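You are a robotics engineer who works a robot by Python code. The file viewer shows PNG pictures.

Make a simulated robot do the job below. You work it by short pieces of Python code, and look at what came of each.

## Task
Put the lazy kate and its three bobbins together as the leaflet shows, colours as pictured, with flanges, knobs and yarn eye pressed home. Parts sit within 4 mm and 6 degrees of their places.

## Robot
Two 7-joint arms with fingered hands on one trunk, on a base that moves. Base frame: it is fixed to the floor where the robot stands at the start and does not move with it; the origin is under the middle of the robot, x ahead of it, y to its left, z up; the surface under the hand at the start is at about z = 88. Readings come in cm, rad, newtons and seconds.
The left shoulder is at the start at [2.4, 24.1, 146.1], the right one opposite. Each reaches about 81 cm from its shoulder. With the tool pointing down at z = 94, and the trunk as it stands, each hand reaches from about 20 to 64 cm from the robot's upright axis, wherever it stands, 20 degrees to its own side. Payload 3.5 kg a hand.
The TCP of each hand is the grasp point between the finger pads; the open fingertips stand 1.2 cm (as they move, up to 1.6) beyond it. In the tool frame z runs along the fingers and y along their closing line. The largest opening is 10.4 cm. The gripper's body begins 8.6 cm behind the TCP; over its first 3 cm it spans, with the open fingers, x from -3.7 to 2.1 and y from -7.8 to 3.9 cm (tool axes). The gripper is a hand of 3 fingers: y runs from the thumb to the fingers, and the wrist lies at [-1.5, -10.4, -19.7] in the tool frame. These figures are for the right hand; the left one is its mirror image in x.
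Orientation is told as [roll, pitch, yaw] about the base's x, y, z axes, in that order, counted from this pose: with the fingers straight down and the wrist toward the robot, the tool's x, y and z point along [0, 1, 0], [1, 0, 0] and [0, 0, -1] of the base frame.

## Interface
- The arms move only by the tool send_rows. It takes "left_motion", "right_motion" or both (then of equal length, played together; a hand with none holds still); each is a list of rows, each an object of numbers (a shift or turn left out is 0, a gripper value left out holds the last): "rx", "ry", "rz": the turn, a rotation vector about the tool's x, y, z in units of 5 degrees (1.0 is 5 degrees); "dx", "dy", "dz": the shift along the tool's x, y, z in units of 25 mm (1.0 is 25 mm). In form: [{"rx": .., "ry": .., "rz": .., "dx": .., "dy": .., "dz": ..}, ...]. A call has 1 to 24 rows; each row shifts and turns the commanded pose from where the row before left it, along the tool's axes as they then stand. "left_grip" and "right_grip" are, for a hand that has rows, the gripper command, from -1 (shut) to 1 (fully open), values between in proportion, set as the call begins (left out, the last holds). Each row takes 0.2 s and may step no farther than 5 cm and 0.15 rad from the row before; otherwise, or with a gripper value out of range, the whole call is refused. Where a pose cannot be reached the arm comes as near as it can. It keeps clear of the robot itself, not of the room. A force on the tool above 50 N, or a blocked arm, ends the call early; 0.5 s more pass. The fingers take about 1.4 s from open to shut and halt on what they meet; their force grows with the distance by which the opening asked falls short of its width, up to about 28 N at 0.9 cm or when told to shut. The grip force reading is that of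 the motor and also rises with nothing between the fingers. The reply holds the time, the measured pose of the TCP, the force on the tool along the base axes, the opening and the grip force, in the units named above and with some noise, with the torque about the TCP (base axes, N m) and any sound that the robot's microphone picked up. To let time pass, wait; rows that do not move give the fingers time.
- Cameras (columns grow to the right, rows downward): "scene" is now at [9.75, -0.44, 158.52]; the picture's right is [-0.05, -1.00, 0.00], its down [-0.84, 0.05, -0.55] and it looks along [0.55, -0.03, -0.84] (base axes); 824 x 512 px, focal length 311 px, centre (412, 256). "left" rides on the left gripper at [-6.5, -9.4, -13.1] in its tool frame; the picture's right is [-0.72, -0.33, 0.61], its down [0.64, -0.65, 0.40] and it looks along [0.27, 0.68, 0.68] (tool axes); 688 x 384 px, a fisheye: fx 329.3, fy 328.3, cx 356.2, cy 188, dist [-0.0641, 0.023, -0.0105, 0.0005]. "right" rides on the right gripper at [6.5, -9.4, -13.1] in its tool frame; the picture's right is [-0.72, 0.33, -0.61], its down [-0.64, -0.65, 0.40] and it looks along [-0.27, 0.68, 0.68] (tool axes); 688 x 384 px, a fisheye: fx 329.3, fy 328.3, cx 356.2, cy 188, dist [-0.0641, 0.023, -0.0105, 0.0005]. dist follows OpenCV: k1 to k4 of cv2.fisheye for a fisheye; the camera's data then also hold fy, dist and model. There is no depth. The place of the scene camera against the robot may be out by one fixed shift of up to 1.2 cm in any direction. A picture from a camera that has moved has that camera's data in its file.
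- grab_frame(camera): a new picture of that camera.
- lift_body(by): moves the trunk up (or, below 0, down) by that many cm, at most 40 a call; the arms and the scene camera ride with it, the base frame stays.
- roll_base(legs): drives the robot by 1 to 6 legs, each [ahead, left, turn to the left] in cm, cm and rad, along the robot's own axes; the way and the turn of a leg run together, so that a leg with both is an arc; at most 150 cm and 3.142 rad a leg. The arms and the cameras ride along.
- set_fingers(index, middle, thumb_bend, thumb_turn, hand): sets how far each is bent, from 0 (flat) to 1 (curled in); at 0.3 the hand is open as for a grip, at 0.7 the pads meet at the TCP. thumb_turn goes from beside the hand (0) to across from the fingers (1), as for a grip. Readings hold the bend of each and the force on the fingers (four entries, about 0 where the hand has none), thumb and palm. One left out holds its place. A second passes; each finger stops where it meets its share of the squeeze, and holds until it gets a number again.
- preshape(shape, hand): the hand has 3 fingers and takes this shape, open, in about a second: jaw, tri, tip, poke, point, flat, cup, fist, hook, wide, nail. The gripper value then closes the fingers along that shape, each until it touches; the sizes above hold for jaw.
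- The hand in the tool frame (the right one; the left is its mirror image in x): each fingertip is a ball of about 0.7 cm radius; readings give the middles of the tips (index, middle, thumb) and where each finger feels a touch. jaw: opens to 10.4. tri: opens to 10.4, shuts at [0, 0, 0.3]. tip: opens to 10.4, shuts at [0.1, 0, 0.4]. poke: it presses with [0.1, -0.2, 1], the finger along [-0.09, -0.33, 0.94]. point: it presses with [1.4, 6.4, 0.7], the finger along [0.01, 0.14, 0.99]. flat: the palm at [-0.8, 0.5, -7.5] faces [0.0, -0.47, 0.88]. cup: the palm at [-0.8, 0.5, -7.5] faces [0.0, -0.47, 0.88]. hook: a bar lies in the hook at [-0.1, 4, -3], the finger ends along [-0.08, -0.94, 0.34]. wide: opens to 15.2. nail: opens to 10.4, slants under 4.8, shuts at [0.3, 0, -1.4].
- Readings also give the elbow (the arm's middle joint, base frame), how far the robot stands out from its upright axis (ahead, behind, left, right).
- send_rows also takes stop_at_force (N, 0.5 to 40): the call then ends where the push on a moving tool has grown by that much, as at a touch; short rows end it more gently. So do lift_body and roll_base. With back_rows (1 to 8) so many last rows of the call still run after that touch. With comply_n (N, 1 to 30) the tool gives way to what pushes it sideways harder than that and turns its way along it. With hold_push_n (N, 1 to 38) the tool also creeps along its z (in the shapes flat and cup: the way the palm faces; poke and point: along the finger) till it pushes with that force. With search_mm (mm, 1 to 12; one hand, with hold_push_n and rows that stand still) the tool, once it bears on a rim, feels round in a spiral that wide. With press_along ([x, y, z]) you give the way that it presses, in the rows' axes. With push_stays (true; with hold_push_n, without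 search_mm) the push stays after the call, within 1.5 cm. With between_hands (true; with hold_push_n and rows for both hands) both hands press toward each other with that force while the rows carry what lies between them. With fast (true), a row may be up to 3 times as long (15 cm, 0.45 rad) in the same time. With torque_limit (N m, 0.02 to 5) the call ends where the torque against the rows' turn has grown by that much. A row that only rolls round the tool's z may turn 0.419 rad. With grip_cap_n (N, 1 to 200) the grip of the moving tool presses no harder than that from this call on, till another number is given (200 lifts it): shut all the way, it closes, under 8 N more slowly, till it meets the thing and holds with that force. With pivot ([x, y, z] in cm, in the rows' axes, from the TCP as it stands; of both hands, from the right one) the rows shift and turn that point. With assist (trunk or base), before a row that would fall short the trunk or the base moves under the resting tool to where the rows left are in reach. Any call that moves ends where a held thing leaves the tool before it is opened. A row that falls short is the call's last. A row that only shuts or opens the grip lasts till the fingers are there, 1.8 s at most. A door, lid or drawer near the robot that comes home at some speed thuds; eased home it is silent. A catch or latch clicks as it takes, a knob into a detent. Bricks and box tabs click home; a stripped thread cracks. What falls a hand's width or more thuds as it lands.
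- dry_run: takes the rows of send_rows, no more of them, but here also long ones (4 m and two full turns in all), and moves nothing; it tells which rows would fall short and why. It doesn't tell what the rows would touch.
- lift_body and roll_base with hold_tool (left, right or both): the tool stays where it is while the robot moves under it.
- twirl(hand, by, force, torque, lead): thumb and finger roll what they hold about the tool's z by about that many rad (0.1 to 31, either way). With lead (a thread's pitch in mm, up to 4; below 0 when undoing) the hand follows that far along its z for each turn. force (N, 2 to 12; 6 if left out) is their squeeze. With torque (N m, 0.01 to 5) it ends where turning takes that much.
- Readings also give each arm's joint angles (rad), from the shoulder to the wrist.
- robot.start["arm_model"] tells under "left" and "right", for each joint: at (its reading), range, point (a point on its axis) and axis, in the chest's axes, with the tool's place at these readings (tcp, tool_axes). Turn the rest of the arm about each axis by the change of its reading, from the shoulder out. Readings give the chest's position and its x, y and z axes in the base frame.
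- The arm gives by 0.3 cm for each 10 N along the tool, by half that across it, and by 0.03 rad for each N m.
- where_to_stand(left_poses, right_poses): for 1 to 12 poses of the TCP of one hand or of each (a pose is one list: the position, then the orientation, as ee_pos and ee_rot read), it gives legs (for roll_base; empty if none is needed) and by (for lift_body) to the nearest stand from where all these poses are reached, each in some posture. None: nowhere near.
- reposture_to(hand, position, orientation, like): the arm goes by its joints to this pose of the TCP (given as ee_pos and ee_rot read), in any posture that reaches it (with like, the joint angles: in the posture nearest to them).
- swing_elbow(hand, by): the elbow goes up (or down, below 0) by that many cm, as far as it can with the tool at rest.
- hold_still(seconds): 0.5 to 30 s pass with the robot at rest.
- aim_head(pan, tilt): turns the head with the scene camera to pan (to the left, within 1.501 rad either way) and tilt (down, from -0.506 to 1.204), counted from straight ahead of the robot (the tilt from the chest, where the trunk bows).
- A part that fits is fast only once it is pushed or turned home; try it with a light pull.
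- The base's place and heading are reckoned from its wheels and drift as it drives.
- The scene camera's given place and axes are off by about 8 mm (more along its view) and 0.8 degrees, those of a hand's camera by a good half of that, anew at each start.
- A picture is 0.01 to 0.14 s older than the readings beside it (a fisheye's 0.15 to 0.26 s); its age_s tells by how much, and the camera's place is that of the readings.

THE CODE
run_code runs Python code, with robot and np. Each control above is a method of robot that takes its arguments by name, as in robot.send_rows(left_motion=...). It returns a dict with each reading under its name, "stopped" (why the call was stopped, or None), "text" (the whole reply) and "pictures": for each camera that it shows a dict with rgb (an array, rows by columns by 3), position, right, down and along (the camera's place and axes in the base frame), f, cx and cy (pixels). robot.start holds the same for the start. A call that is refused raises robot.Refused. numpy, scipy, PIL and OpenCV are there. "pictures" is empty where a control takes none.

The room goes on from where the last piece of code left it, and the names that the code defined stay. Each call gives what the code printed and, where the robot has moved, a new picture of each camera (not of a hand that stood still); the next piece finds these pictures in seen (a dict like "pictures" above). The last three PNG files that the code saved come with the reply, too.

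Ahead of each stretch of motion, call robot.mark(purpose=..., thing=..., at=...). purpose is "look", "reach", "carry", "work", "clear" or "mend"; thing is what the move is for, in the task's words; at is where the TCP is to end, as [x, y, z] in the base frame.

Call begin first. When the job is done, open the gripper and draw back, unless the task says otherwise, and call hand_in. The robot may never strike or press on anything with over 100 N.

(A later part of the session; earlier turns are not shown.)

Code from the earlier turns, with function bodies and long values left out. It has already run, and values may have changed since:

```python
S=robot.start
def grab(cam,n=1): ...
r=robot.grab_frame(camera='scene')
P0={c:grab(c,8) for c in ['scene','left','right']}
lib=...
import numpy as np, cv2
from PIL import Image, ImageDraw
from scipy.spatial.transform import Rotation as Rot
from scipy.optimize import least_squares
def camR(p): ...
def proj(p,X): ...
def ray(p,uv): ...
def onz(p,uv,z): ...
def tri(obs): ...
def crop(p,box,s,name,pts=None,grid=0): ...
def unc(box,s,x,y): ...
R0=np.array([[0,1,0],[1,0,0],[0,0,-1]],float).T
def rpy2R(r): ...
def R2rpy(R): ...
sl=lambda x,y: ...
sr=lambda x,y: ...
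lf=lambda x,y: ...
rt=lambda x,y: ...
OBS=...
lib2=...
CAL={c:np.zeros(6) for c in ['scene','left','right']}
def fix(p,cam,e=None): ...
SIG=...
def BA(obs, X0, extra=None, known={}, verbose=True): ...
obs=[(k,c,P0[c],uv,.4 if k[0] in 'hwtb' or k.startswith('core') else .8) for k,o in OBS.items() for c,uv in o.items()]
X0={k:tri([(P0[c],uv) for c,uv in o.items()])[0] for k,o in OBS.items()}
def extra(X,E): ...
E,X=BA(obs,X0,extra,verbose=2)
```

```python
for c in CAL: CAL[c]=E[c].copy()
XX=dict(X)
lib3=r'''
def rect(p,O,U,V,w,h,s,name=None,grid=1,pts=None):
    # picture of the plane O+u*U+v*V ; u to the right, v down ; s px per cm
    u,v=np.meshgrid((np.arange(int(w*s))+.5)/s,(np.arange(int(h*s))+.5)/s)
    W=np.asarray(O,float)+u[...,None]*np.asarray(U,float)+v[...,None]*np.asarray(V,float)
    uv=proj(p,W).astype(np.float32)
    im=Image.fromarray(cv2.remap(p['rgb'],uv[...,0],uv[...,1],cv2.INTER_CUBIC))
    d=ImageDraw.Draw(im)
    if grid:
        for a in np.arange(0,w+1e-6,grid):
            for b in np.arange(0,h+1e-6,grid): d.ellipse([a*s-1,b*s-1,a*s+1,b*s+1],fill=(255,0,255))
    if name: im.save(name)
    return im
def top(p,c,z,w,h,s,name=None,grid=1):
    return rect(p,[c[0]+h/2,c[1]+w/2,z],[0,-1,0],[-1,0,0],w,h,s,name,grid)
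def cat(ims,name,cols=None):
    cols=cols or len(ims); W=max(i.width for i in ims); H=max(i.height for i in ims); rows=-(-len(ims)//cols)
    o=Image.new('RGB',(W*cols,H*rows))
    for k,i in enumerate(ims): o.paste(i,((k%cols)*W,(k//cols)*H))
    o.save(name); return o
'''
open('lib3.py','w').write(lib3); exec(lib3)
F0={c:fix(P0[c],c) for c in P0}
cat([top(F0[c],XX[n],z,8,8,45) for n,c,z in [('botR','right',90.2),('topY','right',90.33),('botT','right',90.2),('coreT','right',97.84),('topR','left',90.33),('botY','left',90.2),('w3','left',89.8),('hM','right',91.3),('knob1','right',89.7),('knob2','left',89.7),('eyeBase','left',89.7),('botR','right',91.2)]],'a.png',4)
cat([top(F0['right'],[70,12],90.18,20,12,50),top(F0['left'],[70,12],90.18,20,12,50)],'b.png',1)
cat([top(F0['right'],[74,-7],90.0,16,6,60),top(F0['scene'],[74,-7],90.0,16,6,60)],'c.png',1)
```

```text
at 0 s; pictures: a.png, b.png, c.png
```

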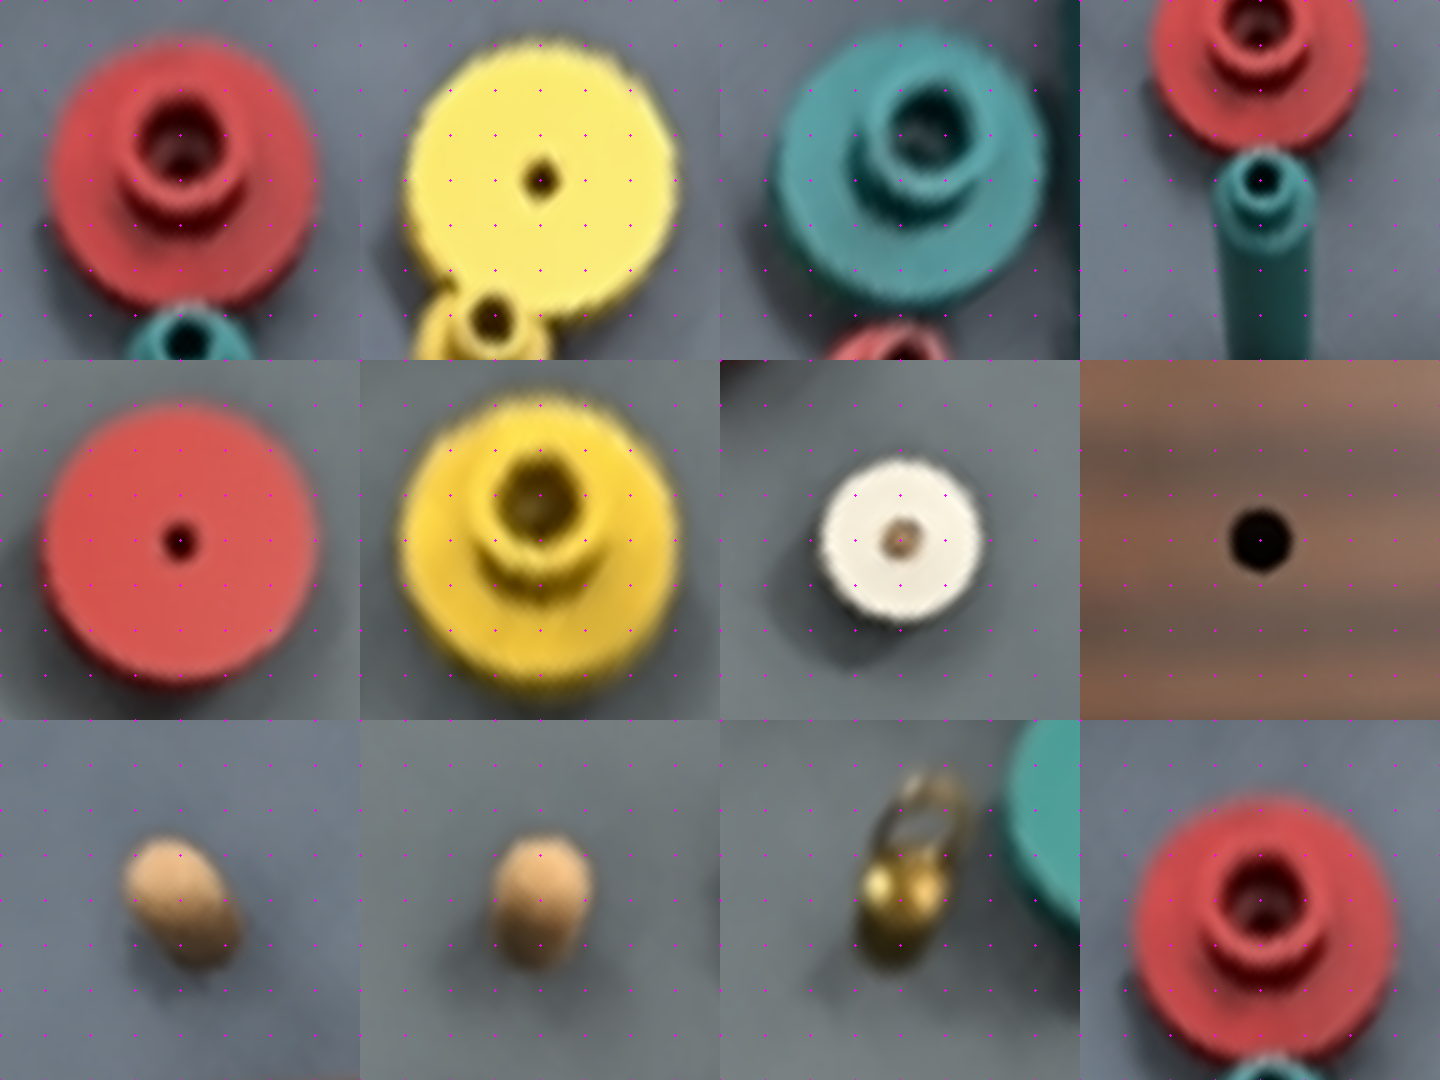

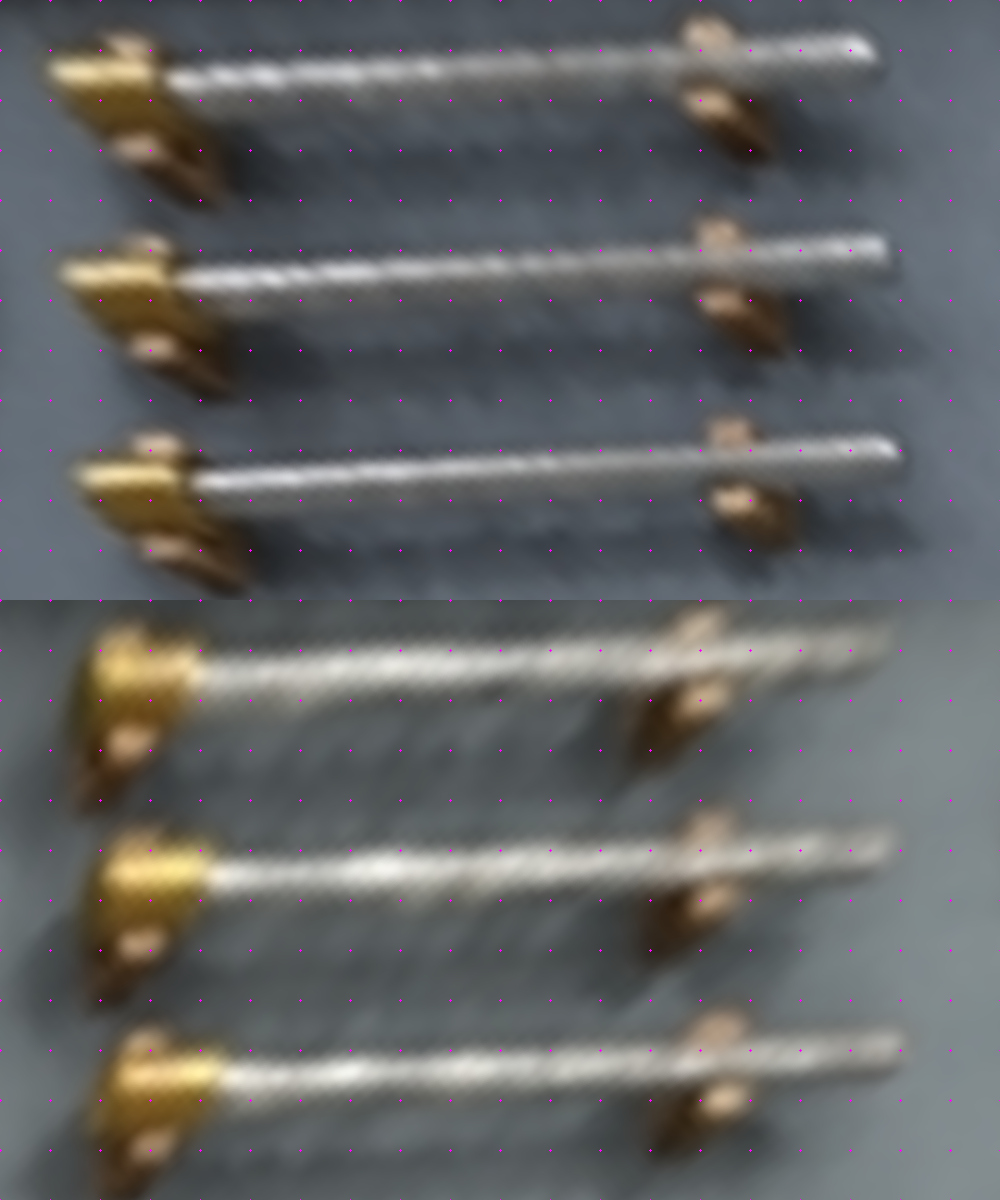

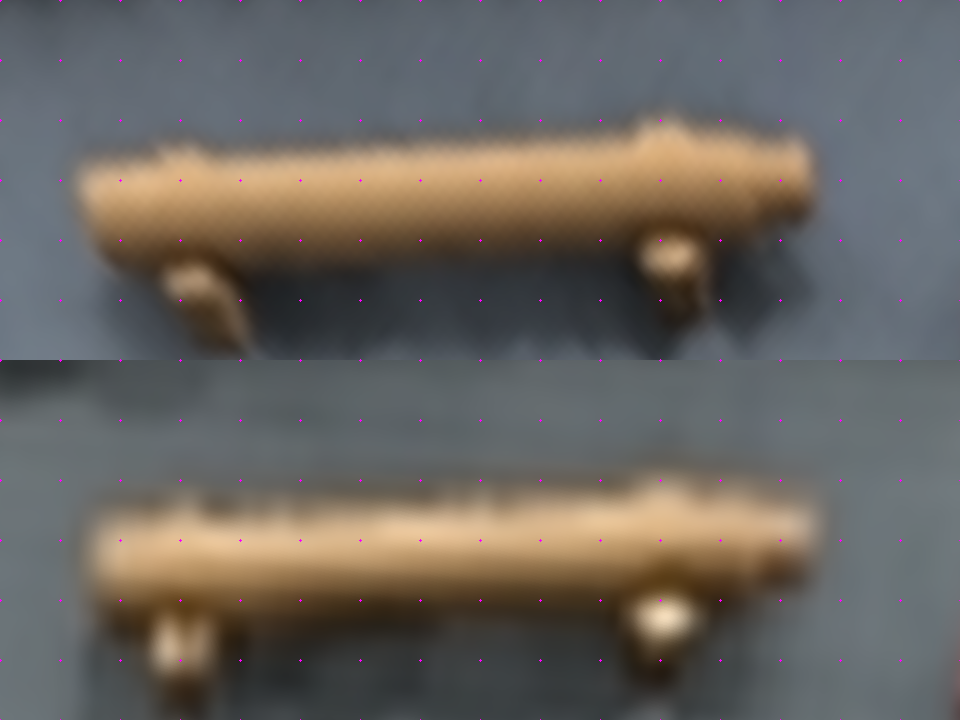

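```python
lib4=r'''
AM=robot.start['arm_model']
def _rot(a,t):
    K=np.array([[0,-a[2],a[1]],[a[2],0,-a[0]],[-a[1],a[0],0]]); return np.eye(3)+np.sin(t)*K+(1-np.cos(t))*K@K
_M={h:dict(at=np.array(m['at']),pt=np.array(m['point']),ax=np.array(m['axis'])/np.linalg.norm(m['axis'],axis=1)[:,None],rg=np.array(m['range']),tcp=np.array(m['tcp']),R=Rot.from_matrix(np.array(m['tool_axes']).T).as_matrix()) for h,m in AM.items()}
def fk(h,q):
    m=_M[h]; R=np.eye(3); t=np.zeros(3); pts=[]; axs=[]
    for i in range(7):
        pts.append(R@m['pt'][i]+t); axs.append(R@m['ax'][i])
        Ri=_rot(m['ax'][i],q[i]-m['at'][i]); ti=m['pt'][i]-Ri@m['pt'][i]
        t=R@ti+t; R=R@Ri
    return R@m['tcp']+t,R@m['R'],np.array(pts),np.array(axs)
def ik(h,p,R,q0=None,it=80,null=.15):
    m=_M[h]; q=np.array(m['at'] if q0 is None else q0,float); lo,hi=m['rg'].T; mid=(lo+hi)/2; hw=(hi-lo)/2
    for k in range(it):
        tp,tR,pts,axs=fk(h,q); e=np.r_[(p-tp)/30,Rot.from_matrix(R@tR.T).as_rotvec()]
        J=np.vstack([np.cross(axs,tp-pts).T/30,axs.T]); Ji=J.T@np.linalg.inv(J@J.T+1e-3*np.eye(6))
        g=-((q-mid)/hw)**5*(null if k<it-15 else 0)
        dq=Ji@e+(np.eye(7)-Ji@J)@g; n=np.abs(dq).max()
        if n>.3: dq*=.3/n
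        q=np.clip(q+dq,lo,hi)
    tp,tR,pts,axs=fk(h,q)
    return q,np.linalg.norm(p-tp)+20*Rot.from_matrix(R@tR.T).magnitude(),np.min(np.minimum(q-lo,hi-q)),pts
def D(r,p,y): return rpy2R(np.radians([r,p,y]))
'''
open('lib4.py','w').write(lib4); exec(lib4)
POS=[('left','rod3',[74.3,13,90.2],(25,0,3)),('left','rod1',[66.3,13,90.2],(25,0,3)),('left','insR',[53.4,-29.8,97],(-65,0,10)),('left','insL',[52,-10,97],(-65,0,10)),
('left','w1',[49.3,41.5,90],(-22,0,10)),('left','wR',[53.4,-29.8,92.3],(-22,0,0)),('left','wRhi',[53.4,-29.8,108],(-22,0,0)),('left','botY',[68.4,43.4,90],(-22,0,20)),('left','knob3',[67.5,49.8,90],(10,0,3)),
('left','topT',[71.7,28,90],(0,0,0)),('left','topRp',[53.4,-29.8,108],(0,0,-30)),('left','eye',[70,33,90],(0,0,0)),
('right','botT',[73,-37,90],(22,0,30)),('right','botR',[71.6,-18.3,90],(22,0,0)),('right','core',[52,-10,115],(0,0,10)),('right','botM',[52.7,-20,92.3],(22,0,0)),('right','knob1',[64.6,-3.3,90],(0,0,20)),('right','post',[74,-9,90],(50,0,3))]
chR=np.array(S['chest axes']).T
def evalstand(bx,by,dz,verbose=False):
    out=[]
    for h,n,p,r in POS:
        c=np.array(S['chest position'])+[bx,by,dz]
        q,e,mg,pts=ik(h,chR.T@(np.array(p)-c),chR.T@D(*r))
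        out.append((n,e,mg,q[3]))
        if verbose: print(h,n,round(e,2),round(mg,2),np.round(q,2),'elbow',np.round(chR@pts[3]+c))
    return out
for st in [(10,-5,-15),(10,-10,-15),(15,-5,-15),(15,-10,-15),(15,-10,-10),(15,-10,-20),(18,-12,-15)]:
    o=evalstand(*st); print(st,[(n,round(e,1),round(mg,2)) for n,e,mg,_ in o if e>.1 or mg<.25])
print(onz(F0['scene'],[[120,329],[400,305],[664,272]],87.6))
print(onz(F0['scene'],[[268,391],[400,375],[562,356]],0))
print(onz(F0['scene'],[[416,415],[310,416],[520,437]],30))
```

```text
(10, -5, -15) [('insR', np.float64(0.0), np.float64(0.17)), ('wR', np.float64(0.0), np.float64(0.01)), ('wRhi', np.float64(0.0), np.float64(0.07)), ('topRp', np.float64(2.2), np.float64(0.0)), ('botT', np.float64(7.5), np.float64(0.03)), ('post', np.float64(3.3), np.float64(0.0))]
(10, -10, -15) [('wR', np.float64(0.0), np.float64(0.19)), ('wRhi', np.float64(0.0), np.float64(0.24)), ('botY', np.float64(2.7), np.float64(0.03)), ('knob3', np.float64(2.7), np.float64(0.03)), ('topRp', np.float64(0.0), np.float64(0.17)), ('botT', np.float64(5.9), np.float64(0.0)), ('post', np.float64(4.6), np.float64(0.02))]
(15, -5, -15) [('insR', np.float64(0.0), np.float64(0.2)), ('wR', np.float64(0.0), np.float64(0.05)), ('wRhi', np.float64(0.0), np.float64(0.08)), ('topRp', np.float64(0.0), np.float64(0.0)), ('botT', np.float64(2.1), np.float64(0.03)), ('core', np.float64(0.0), np.float64(0.23))]
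(15, -10, -15) [('wR', np.float64(0.0), np.float64(0.22)), ('wRhi', np.float64(0.0), np.float64(0.24)), ('topRp', np.float64(0.0), np.float64(0.18)), ('botT', np.float64(0.0), np.float64(0.18))]
(15, -10, -10) [('insR', np.float64(0.0), np.float64(0.21)), ('wR', np.float64(0.0), np.float64(0.2)), ('wRhi', np.float64(0.0), np.float64(0.23)), ('botY', np.float64(0.3), np.float64(0.16)), ('knob3', np.float64(0.0), np.float64(0.21)), ('topRp', np.float64(0.0), np.float64(0.18)), ('botT', np.float64(3.1), np.float64(0.0)), ('post', np.float64(1.6), np.float64(0.29))]
(15, -10, -20) [('wR', np.float64(0.0), np.float64(0.22)), ('wRhi', np.float64(0.0), np.float64(0.24)), ('topRp', np.float64(0.0), np.float64(0.18))]
(18, -12, -15) [('topRp', np.float64(0.0), np.float64(0.24))]
[[ 41.379  70.372  87.6  ]
 [ 43.463   1.449  87.6  ]
 [ 48.622 -69.451  87.6  ]]
[[ 42.971  69.268   0.   ]
 [ 46.561   5.349   0.   ]
 [ 50.872 -76.91    0.   ]]
[[ 24.954  -1.268  30.   ]
 [ 26.937  38.537  30.   ]
 [ 15.669 -38.276  30.   ]]
at 0 s; pictures: none, as the robot has not moved
```

```python
robot.mark(purpose='reach',thing='rods and the other parts in the tray',at=[51.6,-26.4,114.8])
r=robot.lift_body(by=-17,hold_tool='right'); print(r['text'])
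```

```text
t: 3.2
left_ee_pos: [39.63, 50.45, 103.82]
left_ee_rot: [0.001, 0.001, 0.0]
left_wrist_force: [0.0, 0.8, 0.1]
left_ft_torque: [0.03, 0.0, -0.02]
left_gripper_width: 10.38
left_gripper_force: 0.1
left_shape: jaw
left_bend: [0.3, 0.3, 0.3, 0.97]
left_finger forces: [0.0, 0.0, 0.0, 0.0, 0.0, 0.0]
left_fingertips: [[-0.58, 5.86, 0.29], [1.1, 5.9, 0.41], [0.0, -5.88, 0.21]]
left_joint angles: [-0.061, 0.88, 0.564, 1.932, 1.007, -1.452, -0.047]
left_elbow: [4.68, 48.07, 110.92]
right_ee_pos: [51.49, -26.35, 115.02]
right_ee_rot: [0.001, 0.001, -0.001]
right_wrist_force: [0.0, -0.4, 0.3]
right_ft_torque: [0.0, 0.02, 0.0]
right_gripper_width: 10.38
right_gripper_force: 0.3
right_shape: jaw
right_bend: [0.3, 0.3, 0.3, 0.97]
right_finger forces: [0.1, 0.0, 0.0, 0.0, 0.1, 0.0]
right_fingertips: [[0.55, 5.82, 0.34], [-1.11, 5.88, 0.43], [-0.03, -5.9, 0.21]]
right_joint angles: [0.962, 0.637, -0.405, 1.955, 0.712, -1.864, 0.569]
right_elbow: [25.51, -41.04, 115.3]
trunk travel left (down, up): [-38.5, 36.9]
robot x, y, heading: [0.04, 0.08, 0.002]
stands out: [59.1, 24.0, 57.3, 48.6]
chest position: [2.41, 0.13, 129.24]
chest axes: [[0.9976, 0.0, -0.0685], [0.0, 1.0, 0.0], [0.0685, 0.0, 0.9976]]
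head pan, tilt: [-0.054, 0.991]
at 3 s; pictures: scene, left
```

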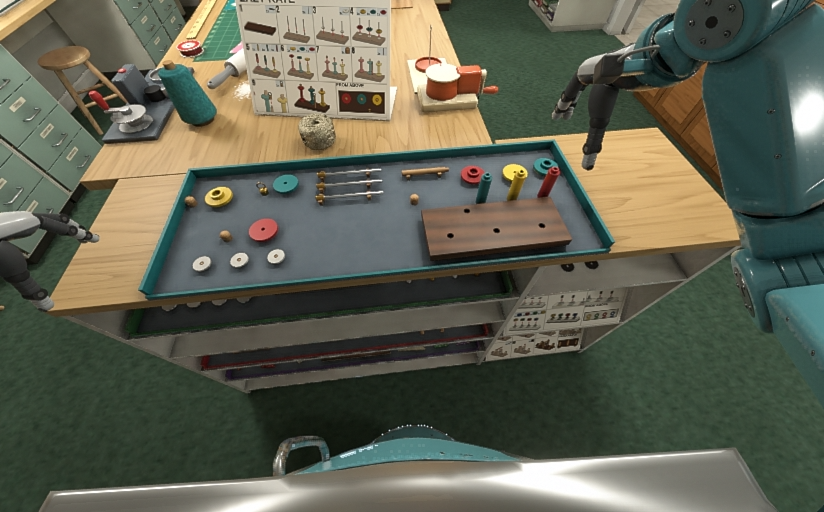

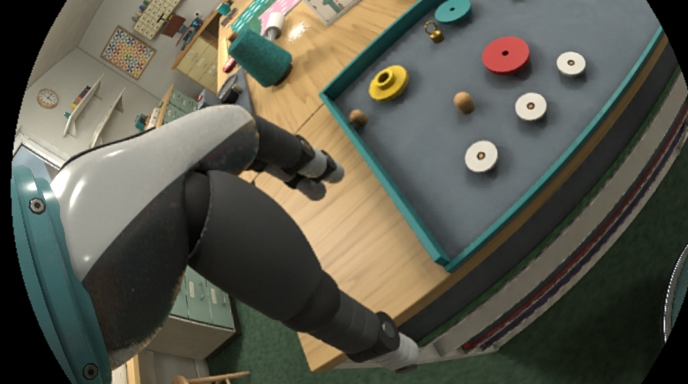

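```python
P1={c:grab(c,6) for c in ['scene','left','right']}
R1=r
F1={c:fix(P1[c],c) for c in P1}
print(onz(F1['scene'],[[412,424],[300,437]],30),onz(F1['scene'],[[412,424]],60))
print(onz(F1['scene'],[[250,391],[400,376],[580,351]],0))
robot.mark(purpose='reach',thing='rods and the other parts in the tray',at=[65.5,-34.3,115])
r=robot.roll_base(legs=[[13,-10,0.04]]); print(r['text'])
```

```text
[[23.142  0.247 30.   ]
 [21.563 35.851 30.   ]] [[20.312 -0.002 60.   ]]
[[ 42.605  69.678   0.   ]
 [ 44.931   4.717   0.   ]
 [ 50.935 -77.746   0.   ]]
t: 5.2
left_ee_pos: [50.77, 42.47, 103.61]
left_ee_rot: [-0.001, -0.001, 0.039]
left_wrist_force: [0.1, -0.6, -0.5]
left_ft_torque: [0.03, -0.04, 0.01]
left_gripper_width: 10.38
left_gripper_force: 0.0
left_shape: jaw
left_bend: [0.3, 0.3, 0.3, 0.97]
left_finger forces: [0.0, 0.0, 0.0, 0.1, 0.0, 0.0]
left_fingertips: [[-0.58, 5.86, 0.29], [1.1, 5.9, 0.41], [0.0, -5.88, 0.21]]
left_joint angles: [-0.061, 0.88, 0.564, 1.932, 1.007, -1.452, -0.047]
left_elbow: [15.74, 38.98, 111.06]
right_ee_pos: [65.67, -33.79, 114.96]
right_ee_rot: [0.0, 0.0, 0.04]
right_wrist_force: [-0.5, 0.5, 0.8]
right_ft_torque: [-0.03, -0.01, 0.02]
right_gripper_width: 10.38
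right_gripper_force: 0.1
right_shape: jaw
right_bend: [0.3, 0.3, 0.3, 0.97]
right_finger forces: [0.0, 0.0, 0.0, 0.0, 0.0, 0.0]
right_fingertips: [[0.55, 5.82, 0.34], [-1.11, 5.88, 0.43], [-0.03, -5.9, 0.21]]
right_joint angles: [0.96, 0.637, -0.405, 1.953, 0.712, -1.862, 0.569]
right_elbow: [40.28, -49.5, 115.59]
trunk travel left (down, up): [-38.7, 36.8]
robot x, y, heading: [13.15, -9.49, 0.035]
stands out: [59.1, 24.0, 57.4, 48.6]
chest position: [15.56, -9.26, 129.16]
chest axes: [[0.9969, 0.0392, -0.0683], [-0.0393, 0.9992, -0.0003], [0.0682, 0.003, 0.9977]]
head pan, tilt: [-0.054, 0.991]
at 5 s; pictures: scene, right, left
```

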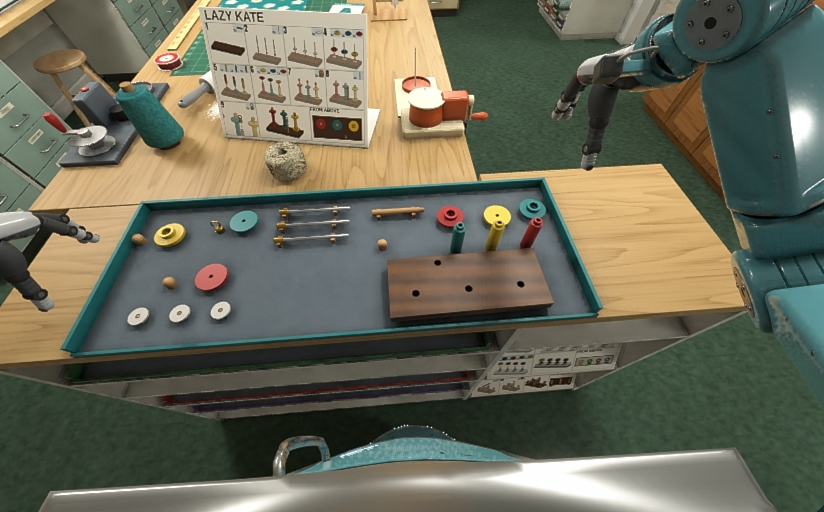

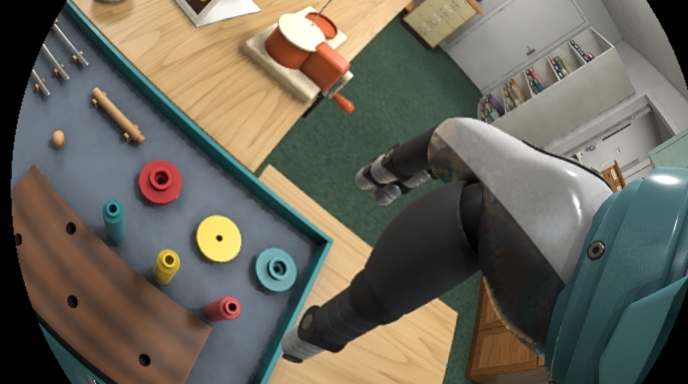

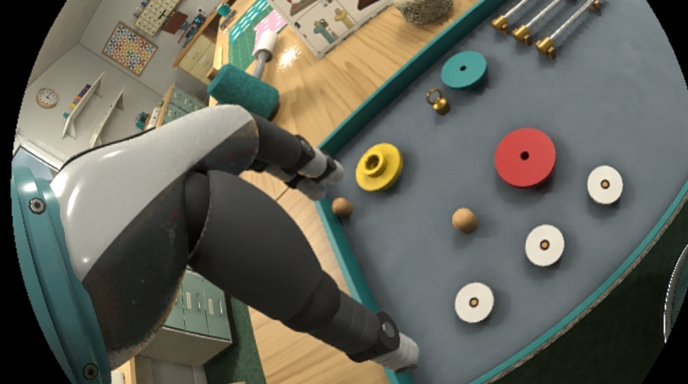

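```python
lib5=r'''
from scipy.ndimage import map_coordinates, gaussian_filter1d
def grab(cam,n=4):
    ps=[robot.grab_frame(camera=cam)['pictures'][cam] for i in range(n)]
    p=dict(ps[-1]); p['rgb']=np.clip(np.mean([q['rgb'].astype(float) for q in ps],0)+.5,0,255).astype(np.uint8)
    for k in ['position','right','down','along']: p[k]=np.mean([q[k] for q in ps],0)
    p['cam']=cam; p['sd']=np.std([np.r_[q['position'],q['along']] for q in ps],0)
    return p
def samp(p,W):
    uv=proj(p,W); a=p['rgb'].astype(np.float32)
    v=np.stack([map_coordinates(a[...,k],[uv[...,1],uv[...,0]],order=3,mode='nearest') for k in range(3)],-1)
    ok=(uv[...,0]>1)&(uv[...,1]>1)&(uv[...,0]<a.shape[1]-2)&(uv[...,1]<a.shape[0]-2)
    return v,ok
def circ(p,X,r,pol=0,w=None,ang=None,N=None,it=3,fixr=False):
    # pol +1: brighter outside, -1: darker outside, 0: any colour edge
    X=np.array(X,float); w=w or max(.35,.45*min(r,1.5))
    U,V=np.array([1.,0,0]),np.array([0,1.,0])
    if N is not None:
        N=np.array(N,float); N/=np.linalg.norm(N); U=np.cross(N,[0,1,0] if abs(N[1])<.9 else [1,0,0]); U/=np.linalg.norm(U); V=np.cross(N,U)
    a=np.radians(np.arange(0,360,7.5) if ang is None else np.linspace(ang[0],ang[1],40))
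    dd=np.cos(a)[:,None]*U+np.sin(a)[:,None]*V
    for k in range(it):
        t=np.linspace(max(r-w,0.02),r+w,61); v,ok=samp(p,X+t[None,:,None]*dd[:,None,:])
        g=gaussian_filter1d(v,2,axis=1,order=1,mode='nearest')
        g=np.linalg.norm(g,axis=2) if pol==0 else pol*g.sum(2)
        j=g.argmax(1); good=ok.all(1)&(j>0)&(j<60)
        if good.sum()<8: return None
        Q=np.stack([np.cos(a),np.sin(a)],1)[good]*t[j[good]][:,None]
        s=least_squares(lambda x:np.r_[np.linalg.norm(Q-x[:2],axis=1)-x[2],(x[2]-r)*(100 if fixr else 0)],[0,0,r],loss='cauchy',f_scale=.03)
        X=X+s.x[0]*U+s.x[1]*V; r=s.x[2]; w=max(w*.7,.18)
    return X,r,float(np.median(np.abs(s.fun))),int(good.sum())
def blob(p,X,R,dark=True):
    # centre of a dark spot within R of X on the level plane
    X=np.array(X,float)
    for k in range(3):
        g=np.linspace(-R,R,41); a,b=np.meshgrid(g,g); m=a*a+b*b<R*R
        v,ok=samp(p,X+np.stack([a,b,0*a],-1)); v=v.sum(2)*(1 if dark else -1)
        if not ok[m].all(): return None
        hi=np.percentile(v[m],70); lo=v[m].min(); wt=np.clip((hi-v)/(hi-lo)-.3,0,.4)*m
        X=X+[(wt*a).sum()/wt.sum(),(wt*b).sum()/wt.sum(),0]
    return X
'''
open('lib5.py','w').write(lib5); exec(lib5)
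P2={c:grab(c,8) for c in ['scene','left','right']}; R2=r
for c in P2: print(P2[c]['sd'])
FE={'hL':(.7,1),'hM':(.7,1),'hR':(.7,1),'hP':(.7,1),'coreT':(.43,1),'coreY':(.43,1),'coreR':(.43,1),'botR':(1,1),'botT':(1,1),'botY':(1,1),'topY':(.43,1),'topT':(.43,1),'topR':(.43,1),'w1':(1.8,-1),'w2':(1.8,-1),'w3':(1.8,-1)}
ims=[]; AO=[]
for ep,PP in enumerate([P0,P1,P2]):
    for c in PP:
        if ep==1 and c=='right': continue
        q=fix(PP[c],c); PP[c]['cam']=c
        for n,(rr,pol) in FE.items():
            uv=proj(q,XX[n]); H,W=q['rgb'].shape[:2]
            if not(25<uv[0]<W-25 and 8<uv[1]<H-8): continue
            if c=='left' and XX[n][1]<10 or c=='right' and XX[n][1]>10: continue
            x=XX[n]
            if rr<1:
                x=blob(q,x,1.3 if n[0] in 'ht' else .7)
                if x is None: continue
            o=circ(q,x,rr,pol,w=.7 if rr>=1 else .3)
            if o is None: print('no',ep,c,n); continue
            print(ep,c,n,np.round(o[0]-XX[n],2)[:2],round(o[1],2),round(o[2],3),o[3])
            AO.append((n,c,PP[c],proj(q,o[0]),ep))
crop(P2['scene'],(195,0,385,155),7,'leaf.png')
crop(P2['left'],(380,0,688,340),4,'b.png')
```

```text
[0. 0. 0. 0. 0. 0.]
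[0. 0. 0. 0. 0. 0.]
[0. 0. 0. 0. 0. 0.]
0 scene hL [-0.03 -0.04] 0.64 0.018 48
0 scene hM [-0.06 -0.04] 0.64 0.013 48
0 scene hR [-0.05 -0.03] 0.66 0.018 48
0 scene hP [-0.02 -0.04] 0.65 0.021 48
0 scene coreT [ 0.04 -0.1 ] 0.31 0.019 48
0 scene coreY [-0.02 -0.01] 0.36 0.018 48
0 scene coreR [-0.02 -0.11] 0.34 0.017 48
0 scene botR [-0.04  0.04] 0.91 0.014 48
0 scene botT [ 0.18 -0.17] 0.86 0.015 48
0 scene botY [-0.14 -0.02] 0.93 0.03 48
0 scene topY [-0.1   0.03] 0.33 0.023 48
0 scene topT [-0.12 -0.03] 0.38 0.013 48
0 scene topR [ 0.01 -0.08] 0.32 0.012 48
0 scene w1 [-0.05 -0.07] 1.74 0.03 48
0 scene w2 [-0.06 -0.04] 1.76 0.038 48
0 scene w3 [-0.06 -0.02] 1.75 0.024 48
0 left botY [-0.03  0.05] 0.94 0.02 48
0 left topT [-0.05 -0.01] 0.38 0.022 48
0 left topR [-0.06 -0.01] 0.37 0.018 48
0 left w1 [-0.07  0.03] 1.73 0.011 48
0 left w2 [-0.07  0.04] 1.73 0.022 48
0 left w3 [-0.05  0.02] 1.73 0.012 48
0 right hL [ 0.01 -0.02] 0.7 0.007 48
0 right hM [-0.02 -0.02] 0.69 0.007 48
0 right hR [-0.03 -0.03] 0.7 0.012 48
0 right hP [ 0.   -0.05] 0.7 0.012 48
0 right coreT [ 0.02 -0.05] 0.41 0.007 48
0 right coreY [-0.01 -0.03] 0.4 0.017 48
0 right coreR [ 0.01 -0.1 ] 0.4 0.022 48
0 right botR [ 0.04 -0.08] 0.95 0.031 48
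0 right botT [ 0.22 -0.21] 0.89 0.026 48
0 right topY [-0.01 -0.05] 0.39 0.012 48
1 scene hL [-0.13 -0.17] 0.66 0.023 48
1 scene hM [-0.18 -0.15] 0.66 0.012 48
1 scene hR [-0.2  -0.12] 0.65 0.018 48
1 scene hP [-0.17 -0.19] 0.65 0.017 48
1 scene coreT [-0.2  -0.19] 0.34 0.017 48
1 scene coreY [-0.2  -0.14] 0.37 0.018 48
1 scene coreR [-0.24 -0.14] 0.34 0.012 48
1 scene botR [-0.27 -0.08] 0.93 0.024 48
1 scene botT [-0.09 -0.19] 0.89 0.038 48
1 scene botY [-0.26 -0.21] 0.94 0.022 48
1 scene topY [-1.38 -0.98] 0.7 0.029 48
1 scene topT [-0.32 -0.23] 0.36 0.013 48
1 scene topR [-0.24 -0.27] 0.38 0.012 48
1 scene w1 [-0.12 -0.22] 1.73 0.02 48
1 scene w2 [-0.17 -0.2 ] 1.74 0.032 48
1 scene w3 [-0.16 -0.21] 1.73 0.014 48
1 left botY [ 0.04 -0.12] 0.9 0.026 48
1 left topT [ 0.03 -0.2 ] 0.37 0.012 48
1 left topR [-0.05 -0.17] 0.41 0.011 48
1 left w1 [-0.09 -0.11] 1.73 0.011 48
1 left w2 [-0.1  -0.11] 1.73 0.011 48
1 left w3 [-0.07 -0.16] 1.73 0.01 48
2 scene hL [ 0.06 -0.01] 0.68 0.018 48
2 scene hM [0.06 0.01] 0.67 0.011 48
2 scene hR [0.09 0.01] 0.68 0.006 48
2 scene hP [0.04 0.  ] 0.68 0.013 48
2 scene coreT [ 0.09 -0.  ] 0.4 0.017 48
2 scene coreY [0.07 0.02] 0.38 0.011 48
2 scene coreR [ 0.09 -0.01] 0.4 0.013 48
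2 scene botR [0.09 0.07] 0.92 0.015 48
2 scene botT [ 0.29 -0.06] 0.92 0.026 48
2 scene botY [-0.19  0.  ] 0.93 0.022 48
2 scene topY [0.04 0.1 ] 0.35 0.012 48
2 scene topT [-0.18 -0.02] 0.36 0.011 48
2 scene topR [-0.08 -0.09] 0.37 0.006 48
2 scene w1 [-0.03 -0.03] 1.73 0.023 48
2 scene w2 [-0.04 -0.02] 1.73 0.025 48
2 scene w3 [-0.02 -0.06] 1.73 0.016 48
2 left botY [-0.06  0.28] 0.98 0.029 48
2 left topT [-0.04  0.18] 0.4 0.007 48
2 left topR [-0.09  0.14] 0.42 0.011 48
2 left w1 [-0.17  0.19] 1.73 0.012 48
2 left w2 [-0.15  0.19] 1.73 0.008 48
2 left w3 [-0.11  0.15] 1.72 0.01 48
2 right hM [0.08 0.14] 0.71 0.011 48
2 right hR [0.12 0.07] 0.71 0.011 48
2 right hP [0.08 0.17] 0.71 0.011 48
2 right coreT [0.17 0.14] 0.43 0.006 48
2 right coreY [0.19 0.11] 0.44 0.012 48
2 right coreR [ 0.23 -0.01] 0.42 0.006 48
2 right botR [0.35 0.1 ] 0.95 0.019 48
2 right botT [0.21 0.02] 1.43 0.043 48
2 right topY [0.36 0.02] 0.42 0.012 48
at 5 s; pictures: leaf.png, b.png
```

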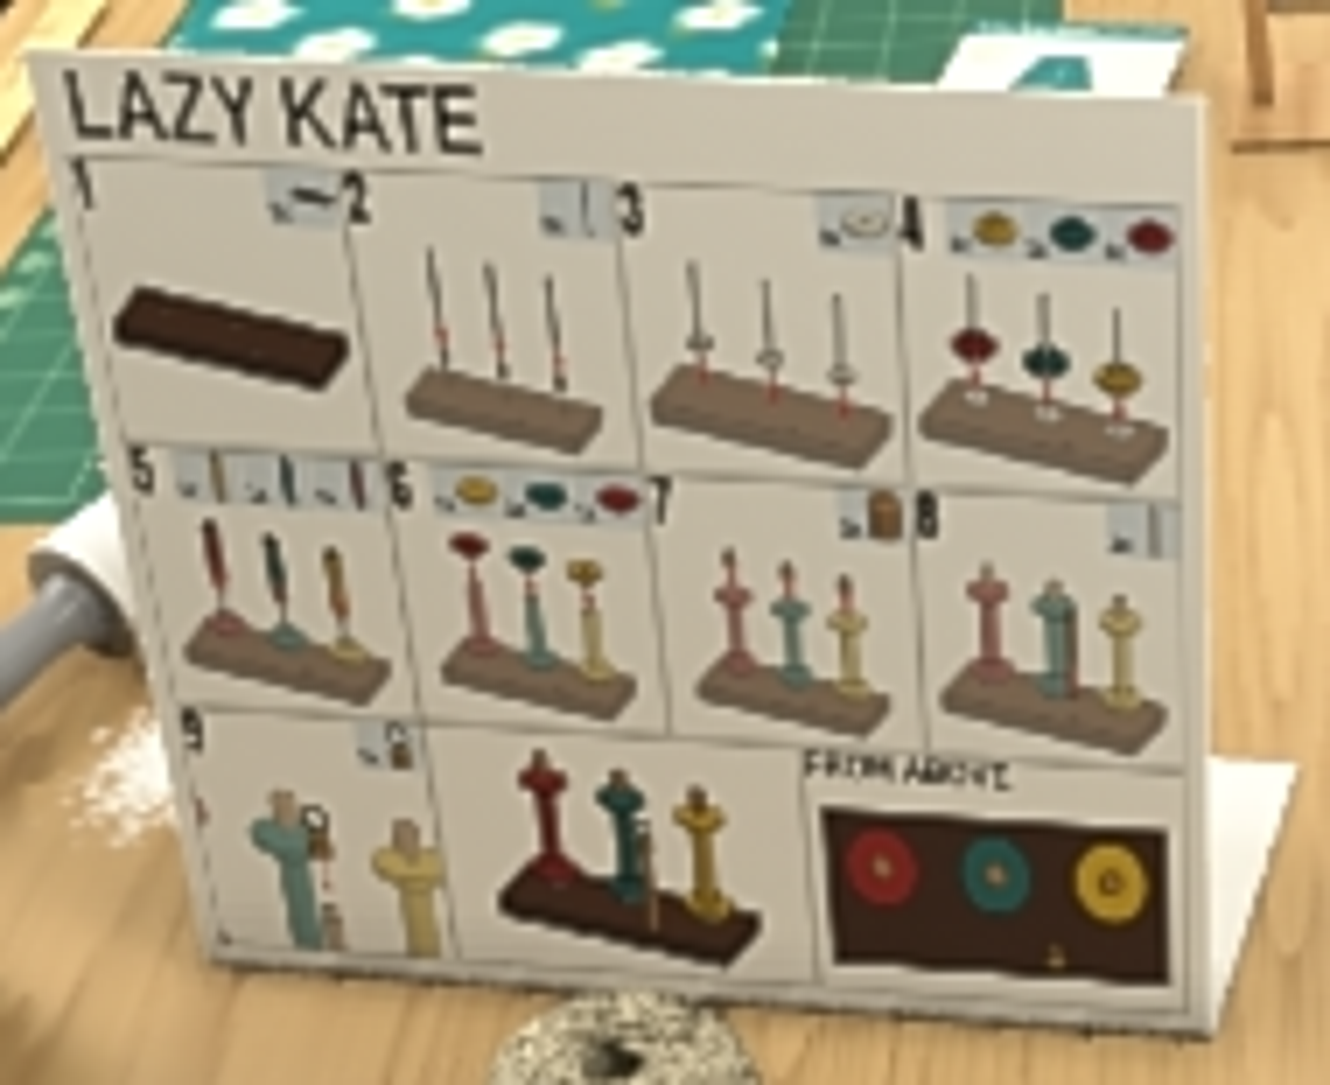

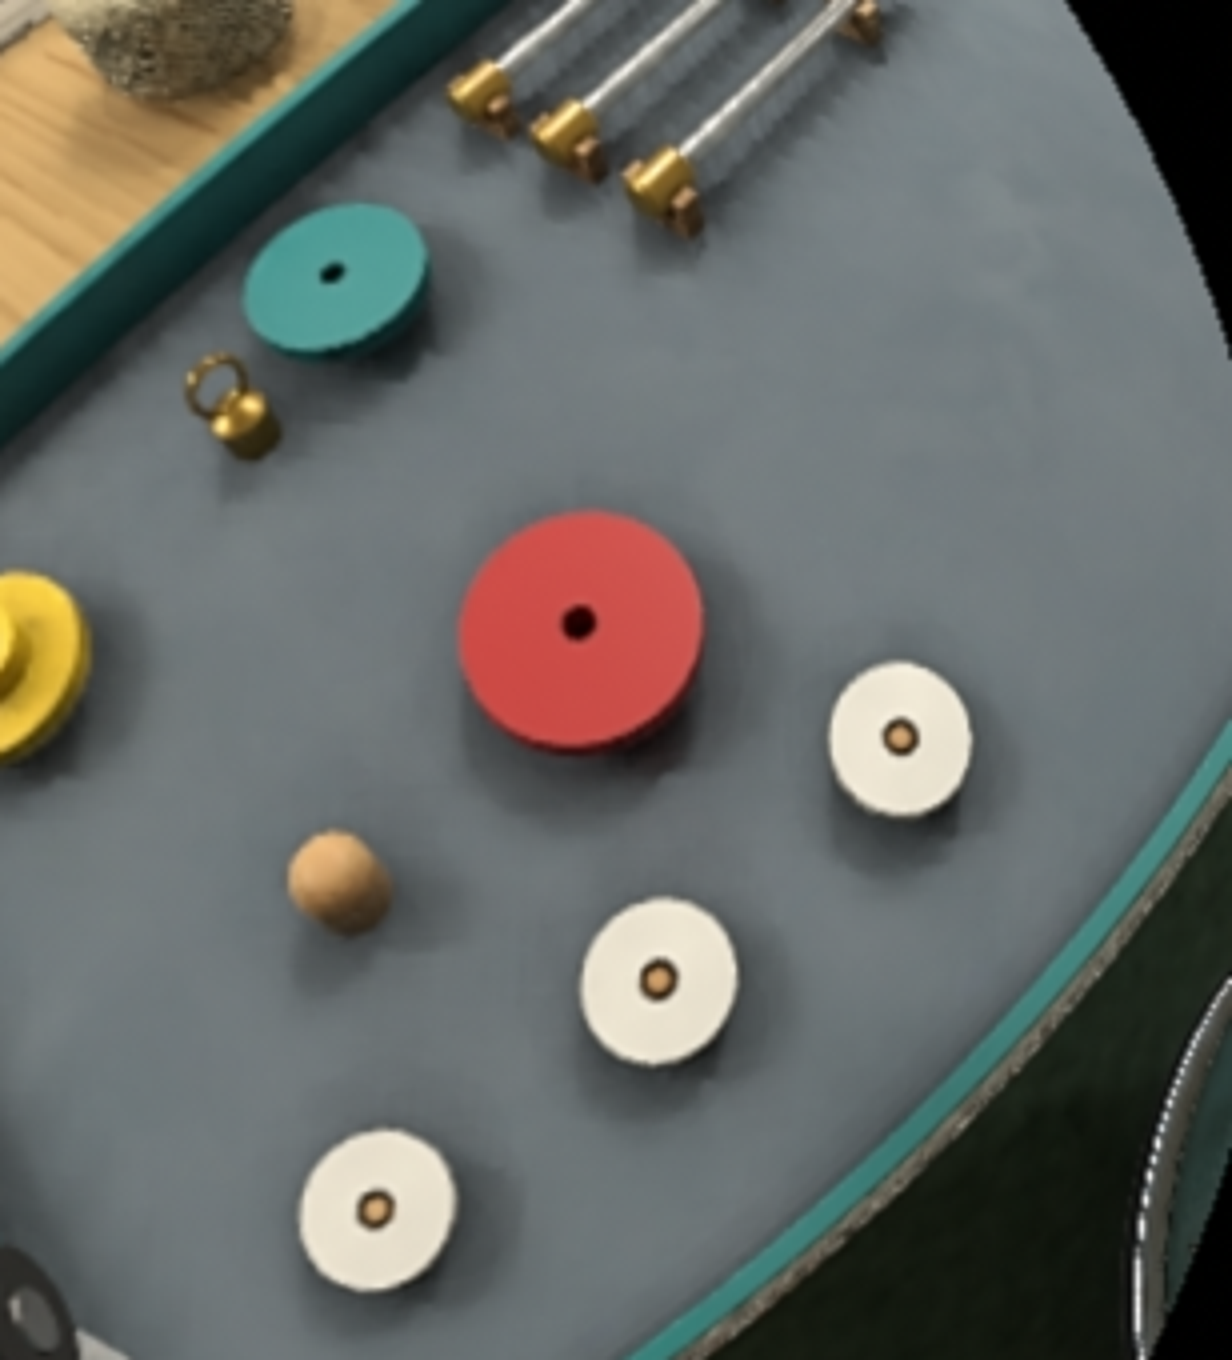

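```python
lib6=r'''
def adj(p,e=None,d=None,b=None):
    q=fix(p,p['cam'],(CAL[p['cam']] if e is None else e)+(0 if d is None else d))
    if b is not None:
        Rz=_rot([0,0,1],b[2]); c=np.array([60,0,0.])
        q['position']=Rz@(q['position']-c)+c+[b[0],b[1],0]
        for k in ['right','down','along']: q[k]=Rz@q[k]
    return q
DP={}; BB=np.zeros(3)
def F(p): return adj(p,None,DP.get(id(p)),BB if p.get('old') else None)
PSIG={'scene':np.array([.07]*3+[.0015]*3),'left':np.array([.05]*3+[.0012]*3),'right':np.array([.05]*3+[.0012]*3)}
def BA2(obs,X0,lin=(),verbose=1,show=None):
    # obs (name,pic,uv,sig); lin: list of (dict{(name,axis):coef},value,sig)
    global BB
    names=list(dict.fromkeys(o[0] for o in obs)); cams=list(CAL); G={}
    for o in obs: G.setdefault(id(o[1]),[]).append(o)
    keys=list(G); n0=21+6*len(keys); ni={n:n0+3*i for i,n in enumerate(names)}
    x=np.concatenate([CAL[c] for c in cams]+[BB]+[DP.get(k,np.zeros(6)) for k in keys]+[X0[n] for n in names]).astype(float)
    pri=np.concatenate([SIG[c] for c in cams]+[[.5,.5,.01]]+[PSIG[G[k][0][1]['cam']] for k in keys])
    for it in range(7):
        H=np.zeros((len(x),len(x))); g=np.zeros(len(x)); ER={}
        H[range(n0),range(n0)]+=1/pri**2; g[:n0]+=x[:n0]/pri**2
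        for ki,k in enumerate(keys):
            os_=G[k]; p=os_[0][1]; ci=6*cams.index(p['cam']); di=21+6*ki; old=p.get('old')
            W=np.array([x[ni[o[0]]:ni[o[0]]+3] for o in os_]); uv=np.array([o[2] for o in os_]); sg=np.array([o[3] for o in os_])
            e=x[ci:ci+6]+x[di:di+6]; b=x[18:21] if old else None
            q=adj(p,e,None,b); u0=proj(q,W); rr=u0-uv
            Je=np.stack([(proj(adj(p,e+1e-5*np.eye(6)[j],None,b),W)-u0)/1e-5 for j in range(6)],-1)
            Jb=np.stack([(proj(adj(p,e,None,b+1e-5*np.eye(3)[j]),W)-u0)/1e-5 for j in range(3)],-1) if old else np.zeros((len(W),2,3))
            Jx=np.stack([(proj(q,W+1e-4*np.eye(3)[j])-u0)/1e-4 for j in range(3)],-1)
            for i,o in enumerate(os_):
                idx=np.r_[ci:ci+6,di:di+6,18:21,ni[o[0]]:ni[o[0]]+3]; J=np.hstack([Je[i],Je[i],Jb[i],Jx[i]])
                w=1/sg[i]**2/(1+(np.linalg.norm(rr[i])/sg[i]/2.5)**2 if it>1 else 1)
                H[np.ix_(idx,idx)]+=w*J.T@J; g[idx]+=w*J.T@rr[i]; ER.setdefault(o[0],[]).append(np.linalg.norm(rr[i]))
        for co,val,s in lin:
            if not all(n in ni for n,a in co): continue
            idx=np.array([ni[n]+a for n,a in co]); J=np.array(list(co.values()),float)
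            H[np.ix_(idx,idx)]+=np.outer(J,J)/s**2; g[idx]+=J*(J@x[idx]-val)/s**2
        H+=1e-6*np.eye(len(x)); x=x-np.linalg.solve(H,g)
    sd=np.sqrt(np.diag(np.linalg.inv(H)))
    for i,c in enumerate(cams):
        CAL[c]=x[6*i:6*i+6].copy()
        if verbose: print(c,CAL[c][:3],np.degrees(CAL[c][3:]),'sd',np.round(sd[6*i:6*i+3],2),np.round(np.degrees(sd[6*i+3:6*i+6]),2))
    BB=x[18:21].copy()
    for ki,k in enumerate(keys): DP[k]=x[21+6*ki:27+6*ki].copy()
    if verbose: print('base',BB,'pic noise',np.round([np.sqrt(np.mean((DP[k]/PSIG[G[k][0][1]['cam']])**2)) for k in keys],1))
    for n in names:
        X0[n]=x[ni[n]:ni[n]+3].copy()
        if verbose and (show is None or n in show): print(n,np.round(X0[n],2),'sd',np.round(sd[ni[n]:ni[n]+3],2),'px',np.round(ER[n],1) if verbose>1 else np.round(max(ER[n]),1))
def samez(g,s=.02): return [({(g[0],2):1,(n,2):-1},0,s) for n in g[1:]]
'''
open('lib6.py','w').write(lib6); exec(lib6)
for PP in (P0,P1):
    for c in PP: PP[c]['old']=True; PP[c]['cam']=c
OB=[(n,p,uv,.25) for n,c,p,uv,ep in AO if (n,c,ep) not in [('topY','scene',1),('botT','right',2)]]
OB+=[(k,P0[c],uv,.8) for k,o in OBS.items() if k not in FE for c,uv in o.items()]
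l2=lambda x,y: unc((380,0),4,x,y)
OB+=[('eyeRing',P2['left'],l2(216,386),.6),('eyeBase',P2['left'],l2(246,424),1),('knob2',P2['left'],l2(340,882),1),('rod1br',P2['left'],l2(660,184),1),('rod2br',P2['left'],l2(565,136),1),('rod3br',P2['left'],l2(480,92),1)]
LIN=[]
for g in [['hL','hM','hR','hP','cFL','cNL','cFR','cNR'],['coreT','coreY','coreR'],['botR','botT','botY'],['topY','topT','topR'],['w1','w2','w3'],['knob1','knob2','knob3'],['rod1tip','rod2tip','rod3tip','rod1br','rod2br','rod3br'],['postL','postR']]: LIN+=samez(g)
BA2(OB,XX,LIN,2)
```

```text
scene [ 0.004 -0.936 -1.558] [ 0.587 -0.359  0.39 ] sd [0.25 0.25 0.29] [0.16 0.15 0.16]
left [0.271 0.051 0.773] [-0.36   0.342 -0.205] sd [0.22 0.23 0.28] [0.16 0.16 0.15]
right [ 0.047 -0.017 -0.673] [ 0.086  0.219 -0.042] sd [0.23 0.22 0.28] [0.18 0.16 0.16]
base [0.073 0.177 0.002] pic noise [0.2 0.2 0.5 0.2 0.4 0.2 0.2 0.4]
hL [ 51.92 -10.01  91.57] sd [0.25 0.22 0.28] px [0.1 0.1 0.  0.1]
hM [ 52.66 -19.93  91.57] sd [0.26 0.23 0.28] px [0.1 0.  0.  0.  0.1]
hR [ 53.4  -29.85  91.57] sd [0.27 0.25 0.28] px [0.  0.1 0.  0.1 0.1]
hP [ 58.56 -14.48  91.57] sd [0.26 0.22 0.28] px [0.1 0.1 0.1 0.1 0.1]
coreT [ 62.69 -18.62  98.1 ] sd [0.26 0.23 0.27] px [0.2 0.1 0.1 0.1 0. ]
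coreY [ 63.14 -26.07  98.1 ] sd [0.27 0.24 0.27] px [0.1 0.1 0.1 0.1 0. ]
coreR [ 63.58 -33.52  98.1 ] sd [0.28 0.26 0.27] px [0.1 0.1 0.1 0.  0.1]
botR [ 71.84 -18.25  91.17] sd [0.29 0.24 0.29] px [0.1 0.1 0.1 0.1 0.1]
botT [ 73.62 -37.2   91.17] sd [0.32 0.29 0.29] px [0.  0.  0.1 0. ]
botY [68.22 43.52 91.17] sd [0.3  0.26 0.29] px [0.1 0.1 0.  0.1 0.1 0.1]
topY [ 71.78 -28.84  90.25] sd [0.3  0.26 0.29] px [0.1 0.1 0.1 0.1]
topT [71.6  28.17 90.26] sd [0.29 0.24 0.29] px [0.  0.  0.  0.1 0.1 0.1]
topR [57.24 30.6  90.25] sd [0.27 0.23 0.28] px [0.2 0.1 0.1 0.  0.1 0.1]
w1 [49.17 41.56 89.86] sd [0.27 0.25 0.28] px [0.1 0.  0.1 0.1 0.2 0. ]
w2 [49.62 34.08 89.86] sd [0.26 0.23 0.28] px [0.1 0.  0.  0.  0.1 0. ]
w3 [50.09 26.59 89.86] sd [0.26 0.22 0.28] px [0.1 0.  0.  0.1 0.1 0.1]
cFL [59.45 -4.53 91.57] sd [0.28 0.24 0.29] px [0.5 0.2]
cNL [47.19 -5.49 91.57] sd [0.26 0.23 0.29] px [0.9 0.4]
cFR [ 61.49 -34.1   91.57] sd [0.31 0.29 0.29] px [0.1 0.1]
cNR [ 49.53 -35.14  91.57] sd [0.29 0.28 0.29] px [0.7 0.3]
knob1 [64.68 -3.13 89.72] sd [0.3  0.24 0.34] px [0.2 0.4 0.4]
rod1tip [66.99  4.35 90.16] sd [0.29 0.25 0.3 ] px [0.3 0.6 0.3]
rod2tip [71.04  4.53 90.16] sd [0.3  0.25 0.3 ] px [0.2 0.4 0.4]
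rod3tip [75.06  4.82 90.16] sd [0.32 0.26 0.3 ] px [0.7 0.3 0.5]
rod1br [66.02 19.09 90.16] sd [0.29 0.24 0.3 ] px [0.3 0.2 0.4 0.1]
rod2br [70.04 19.32 90.16] sd [0.3  0.25 0.3 ] px [0.4 0.3 0.2 0.5]
rod3br [74.07 19.53 90.16] sd [0.31 0.25 0.3 ] px [0.7 0.3 0.3 0.2]
postL [73.41 -0.57 90.18] sd [0.5  0.3  0.55] px [0.4 0.3]
postR [ 74.11 -12.4   90.18] sd [0.51 0.26 0.55] px [0.5 0.3]
knob2 [56.23 38.66 89.72] sd [0.3  0.25 0.34] px [0.3 0.2 0.3]
knob3 [67.27 49.88 89.72] sd [0.37 0.3  0.34] px [0.2 0.1]
eyeRing [69.76 33.36 91.42] sd [0.47 0.25 0.45] px [0.9 0.3 0.2]
eyeBase [69.83 33.36 89.53] sd [0.46 0.26 0.47] px [0.4 0.3 0.6]
trayFL [76.14 52.2  91.78] sd [0.6  0.36 0.56] px [0.2 0.1]
at 5 s; pictures: none, as the robot has not moved
```

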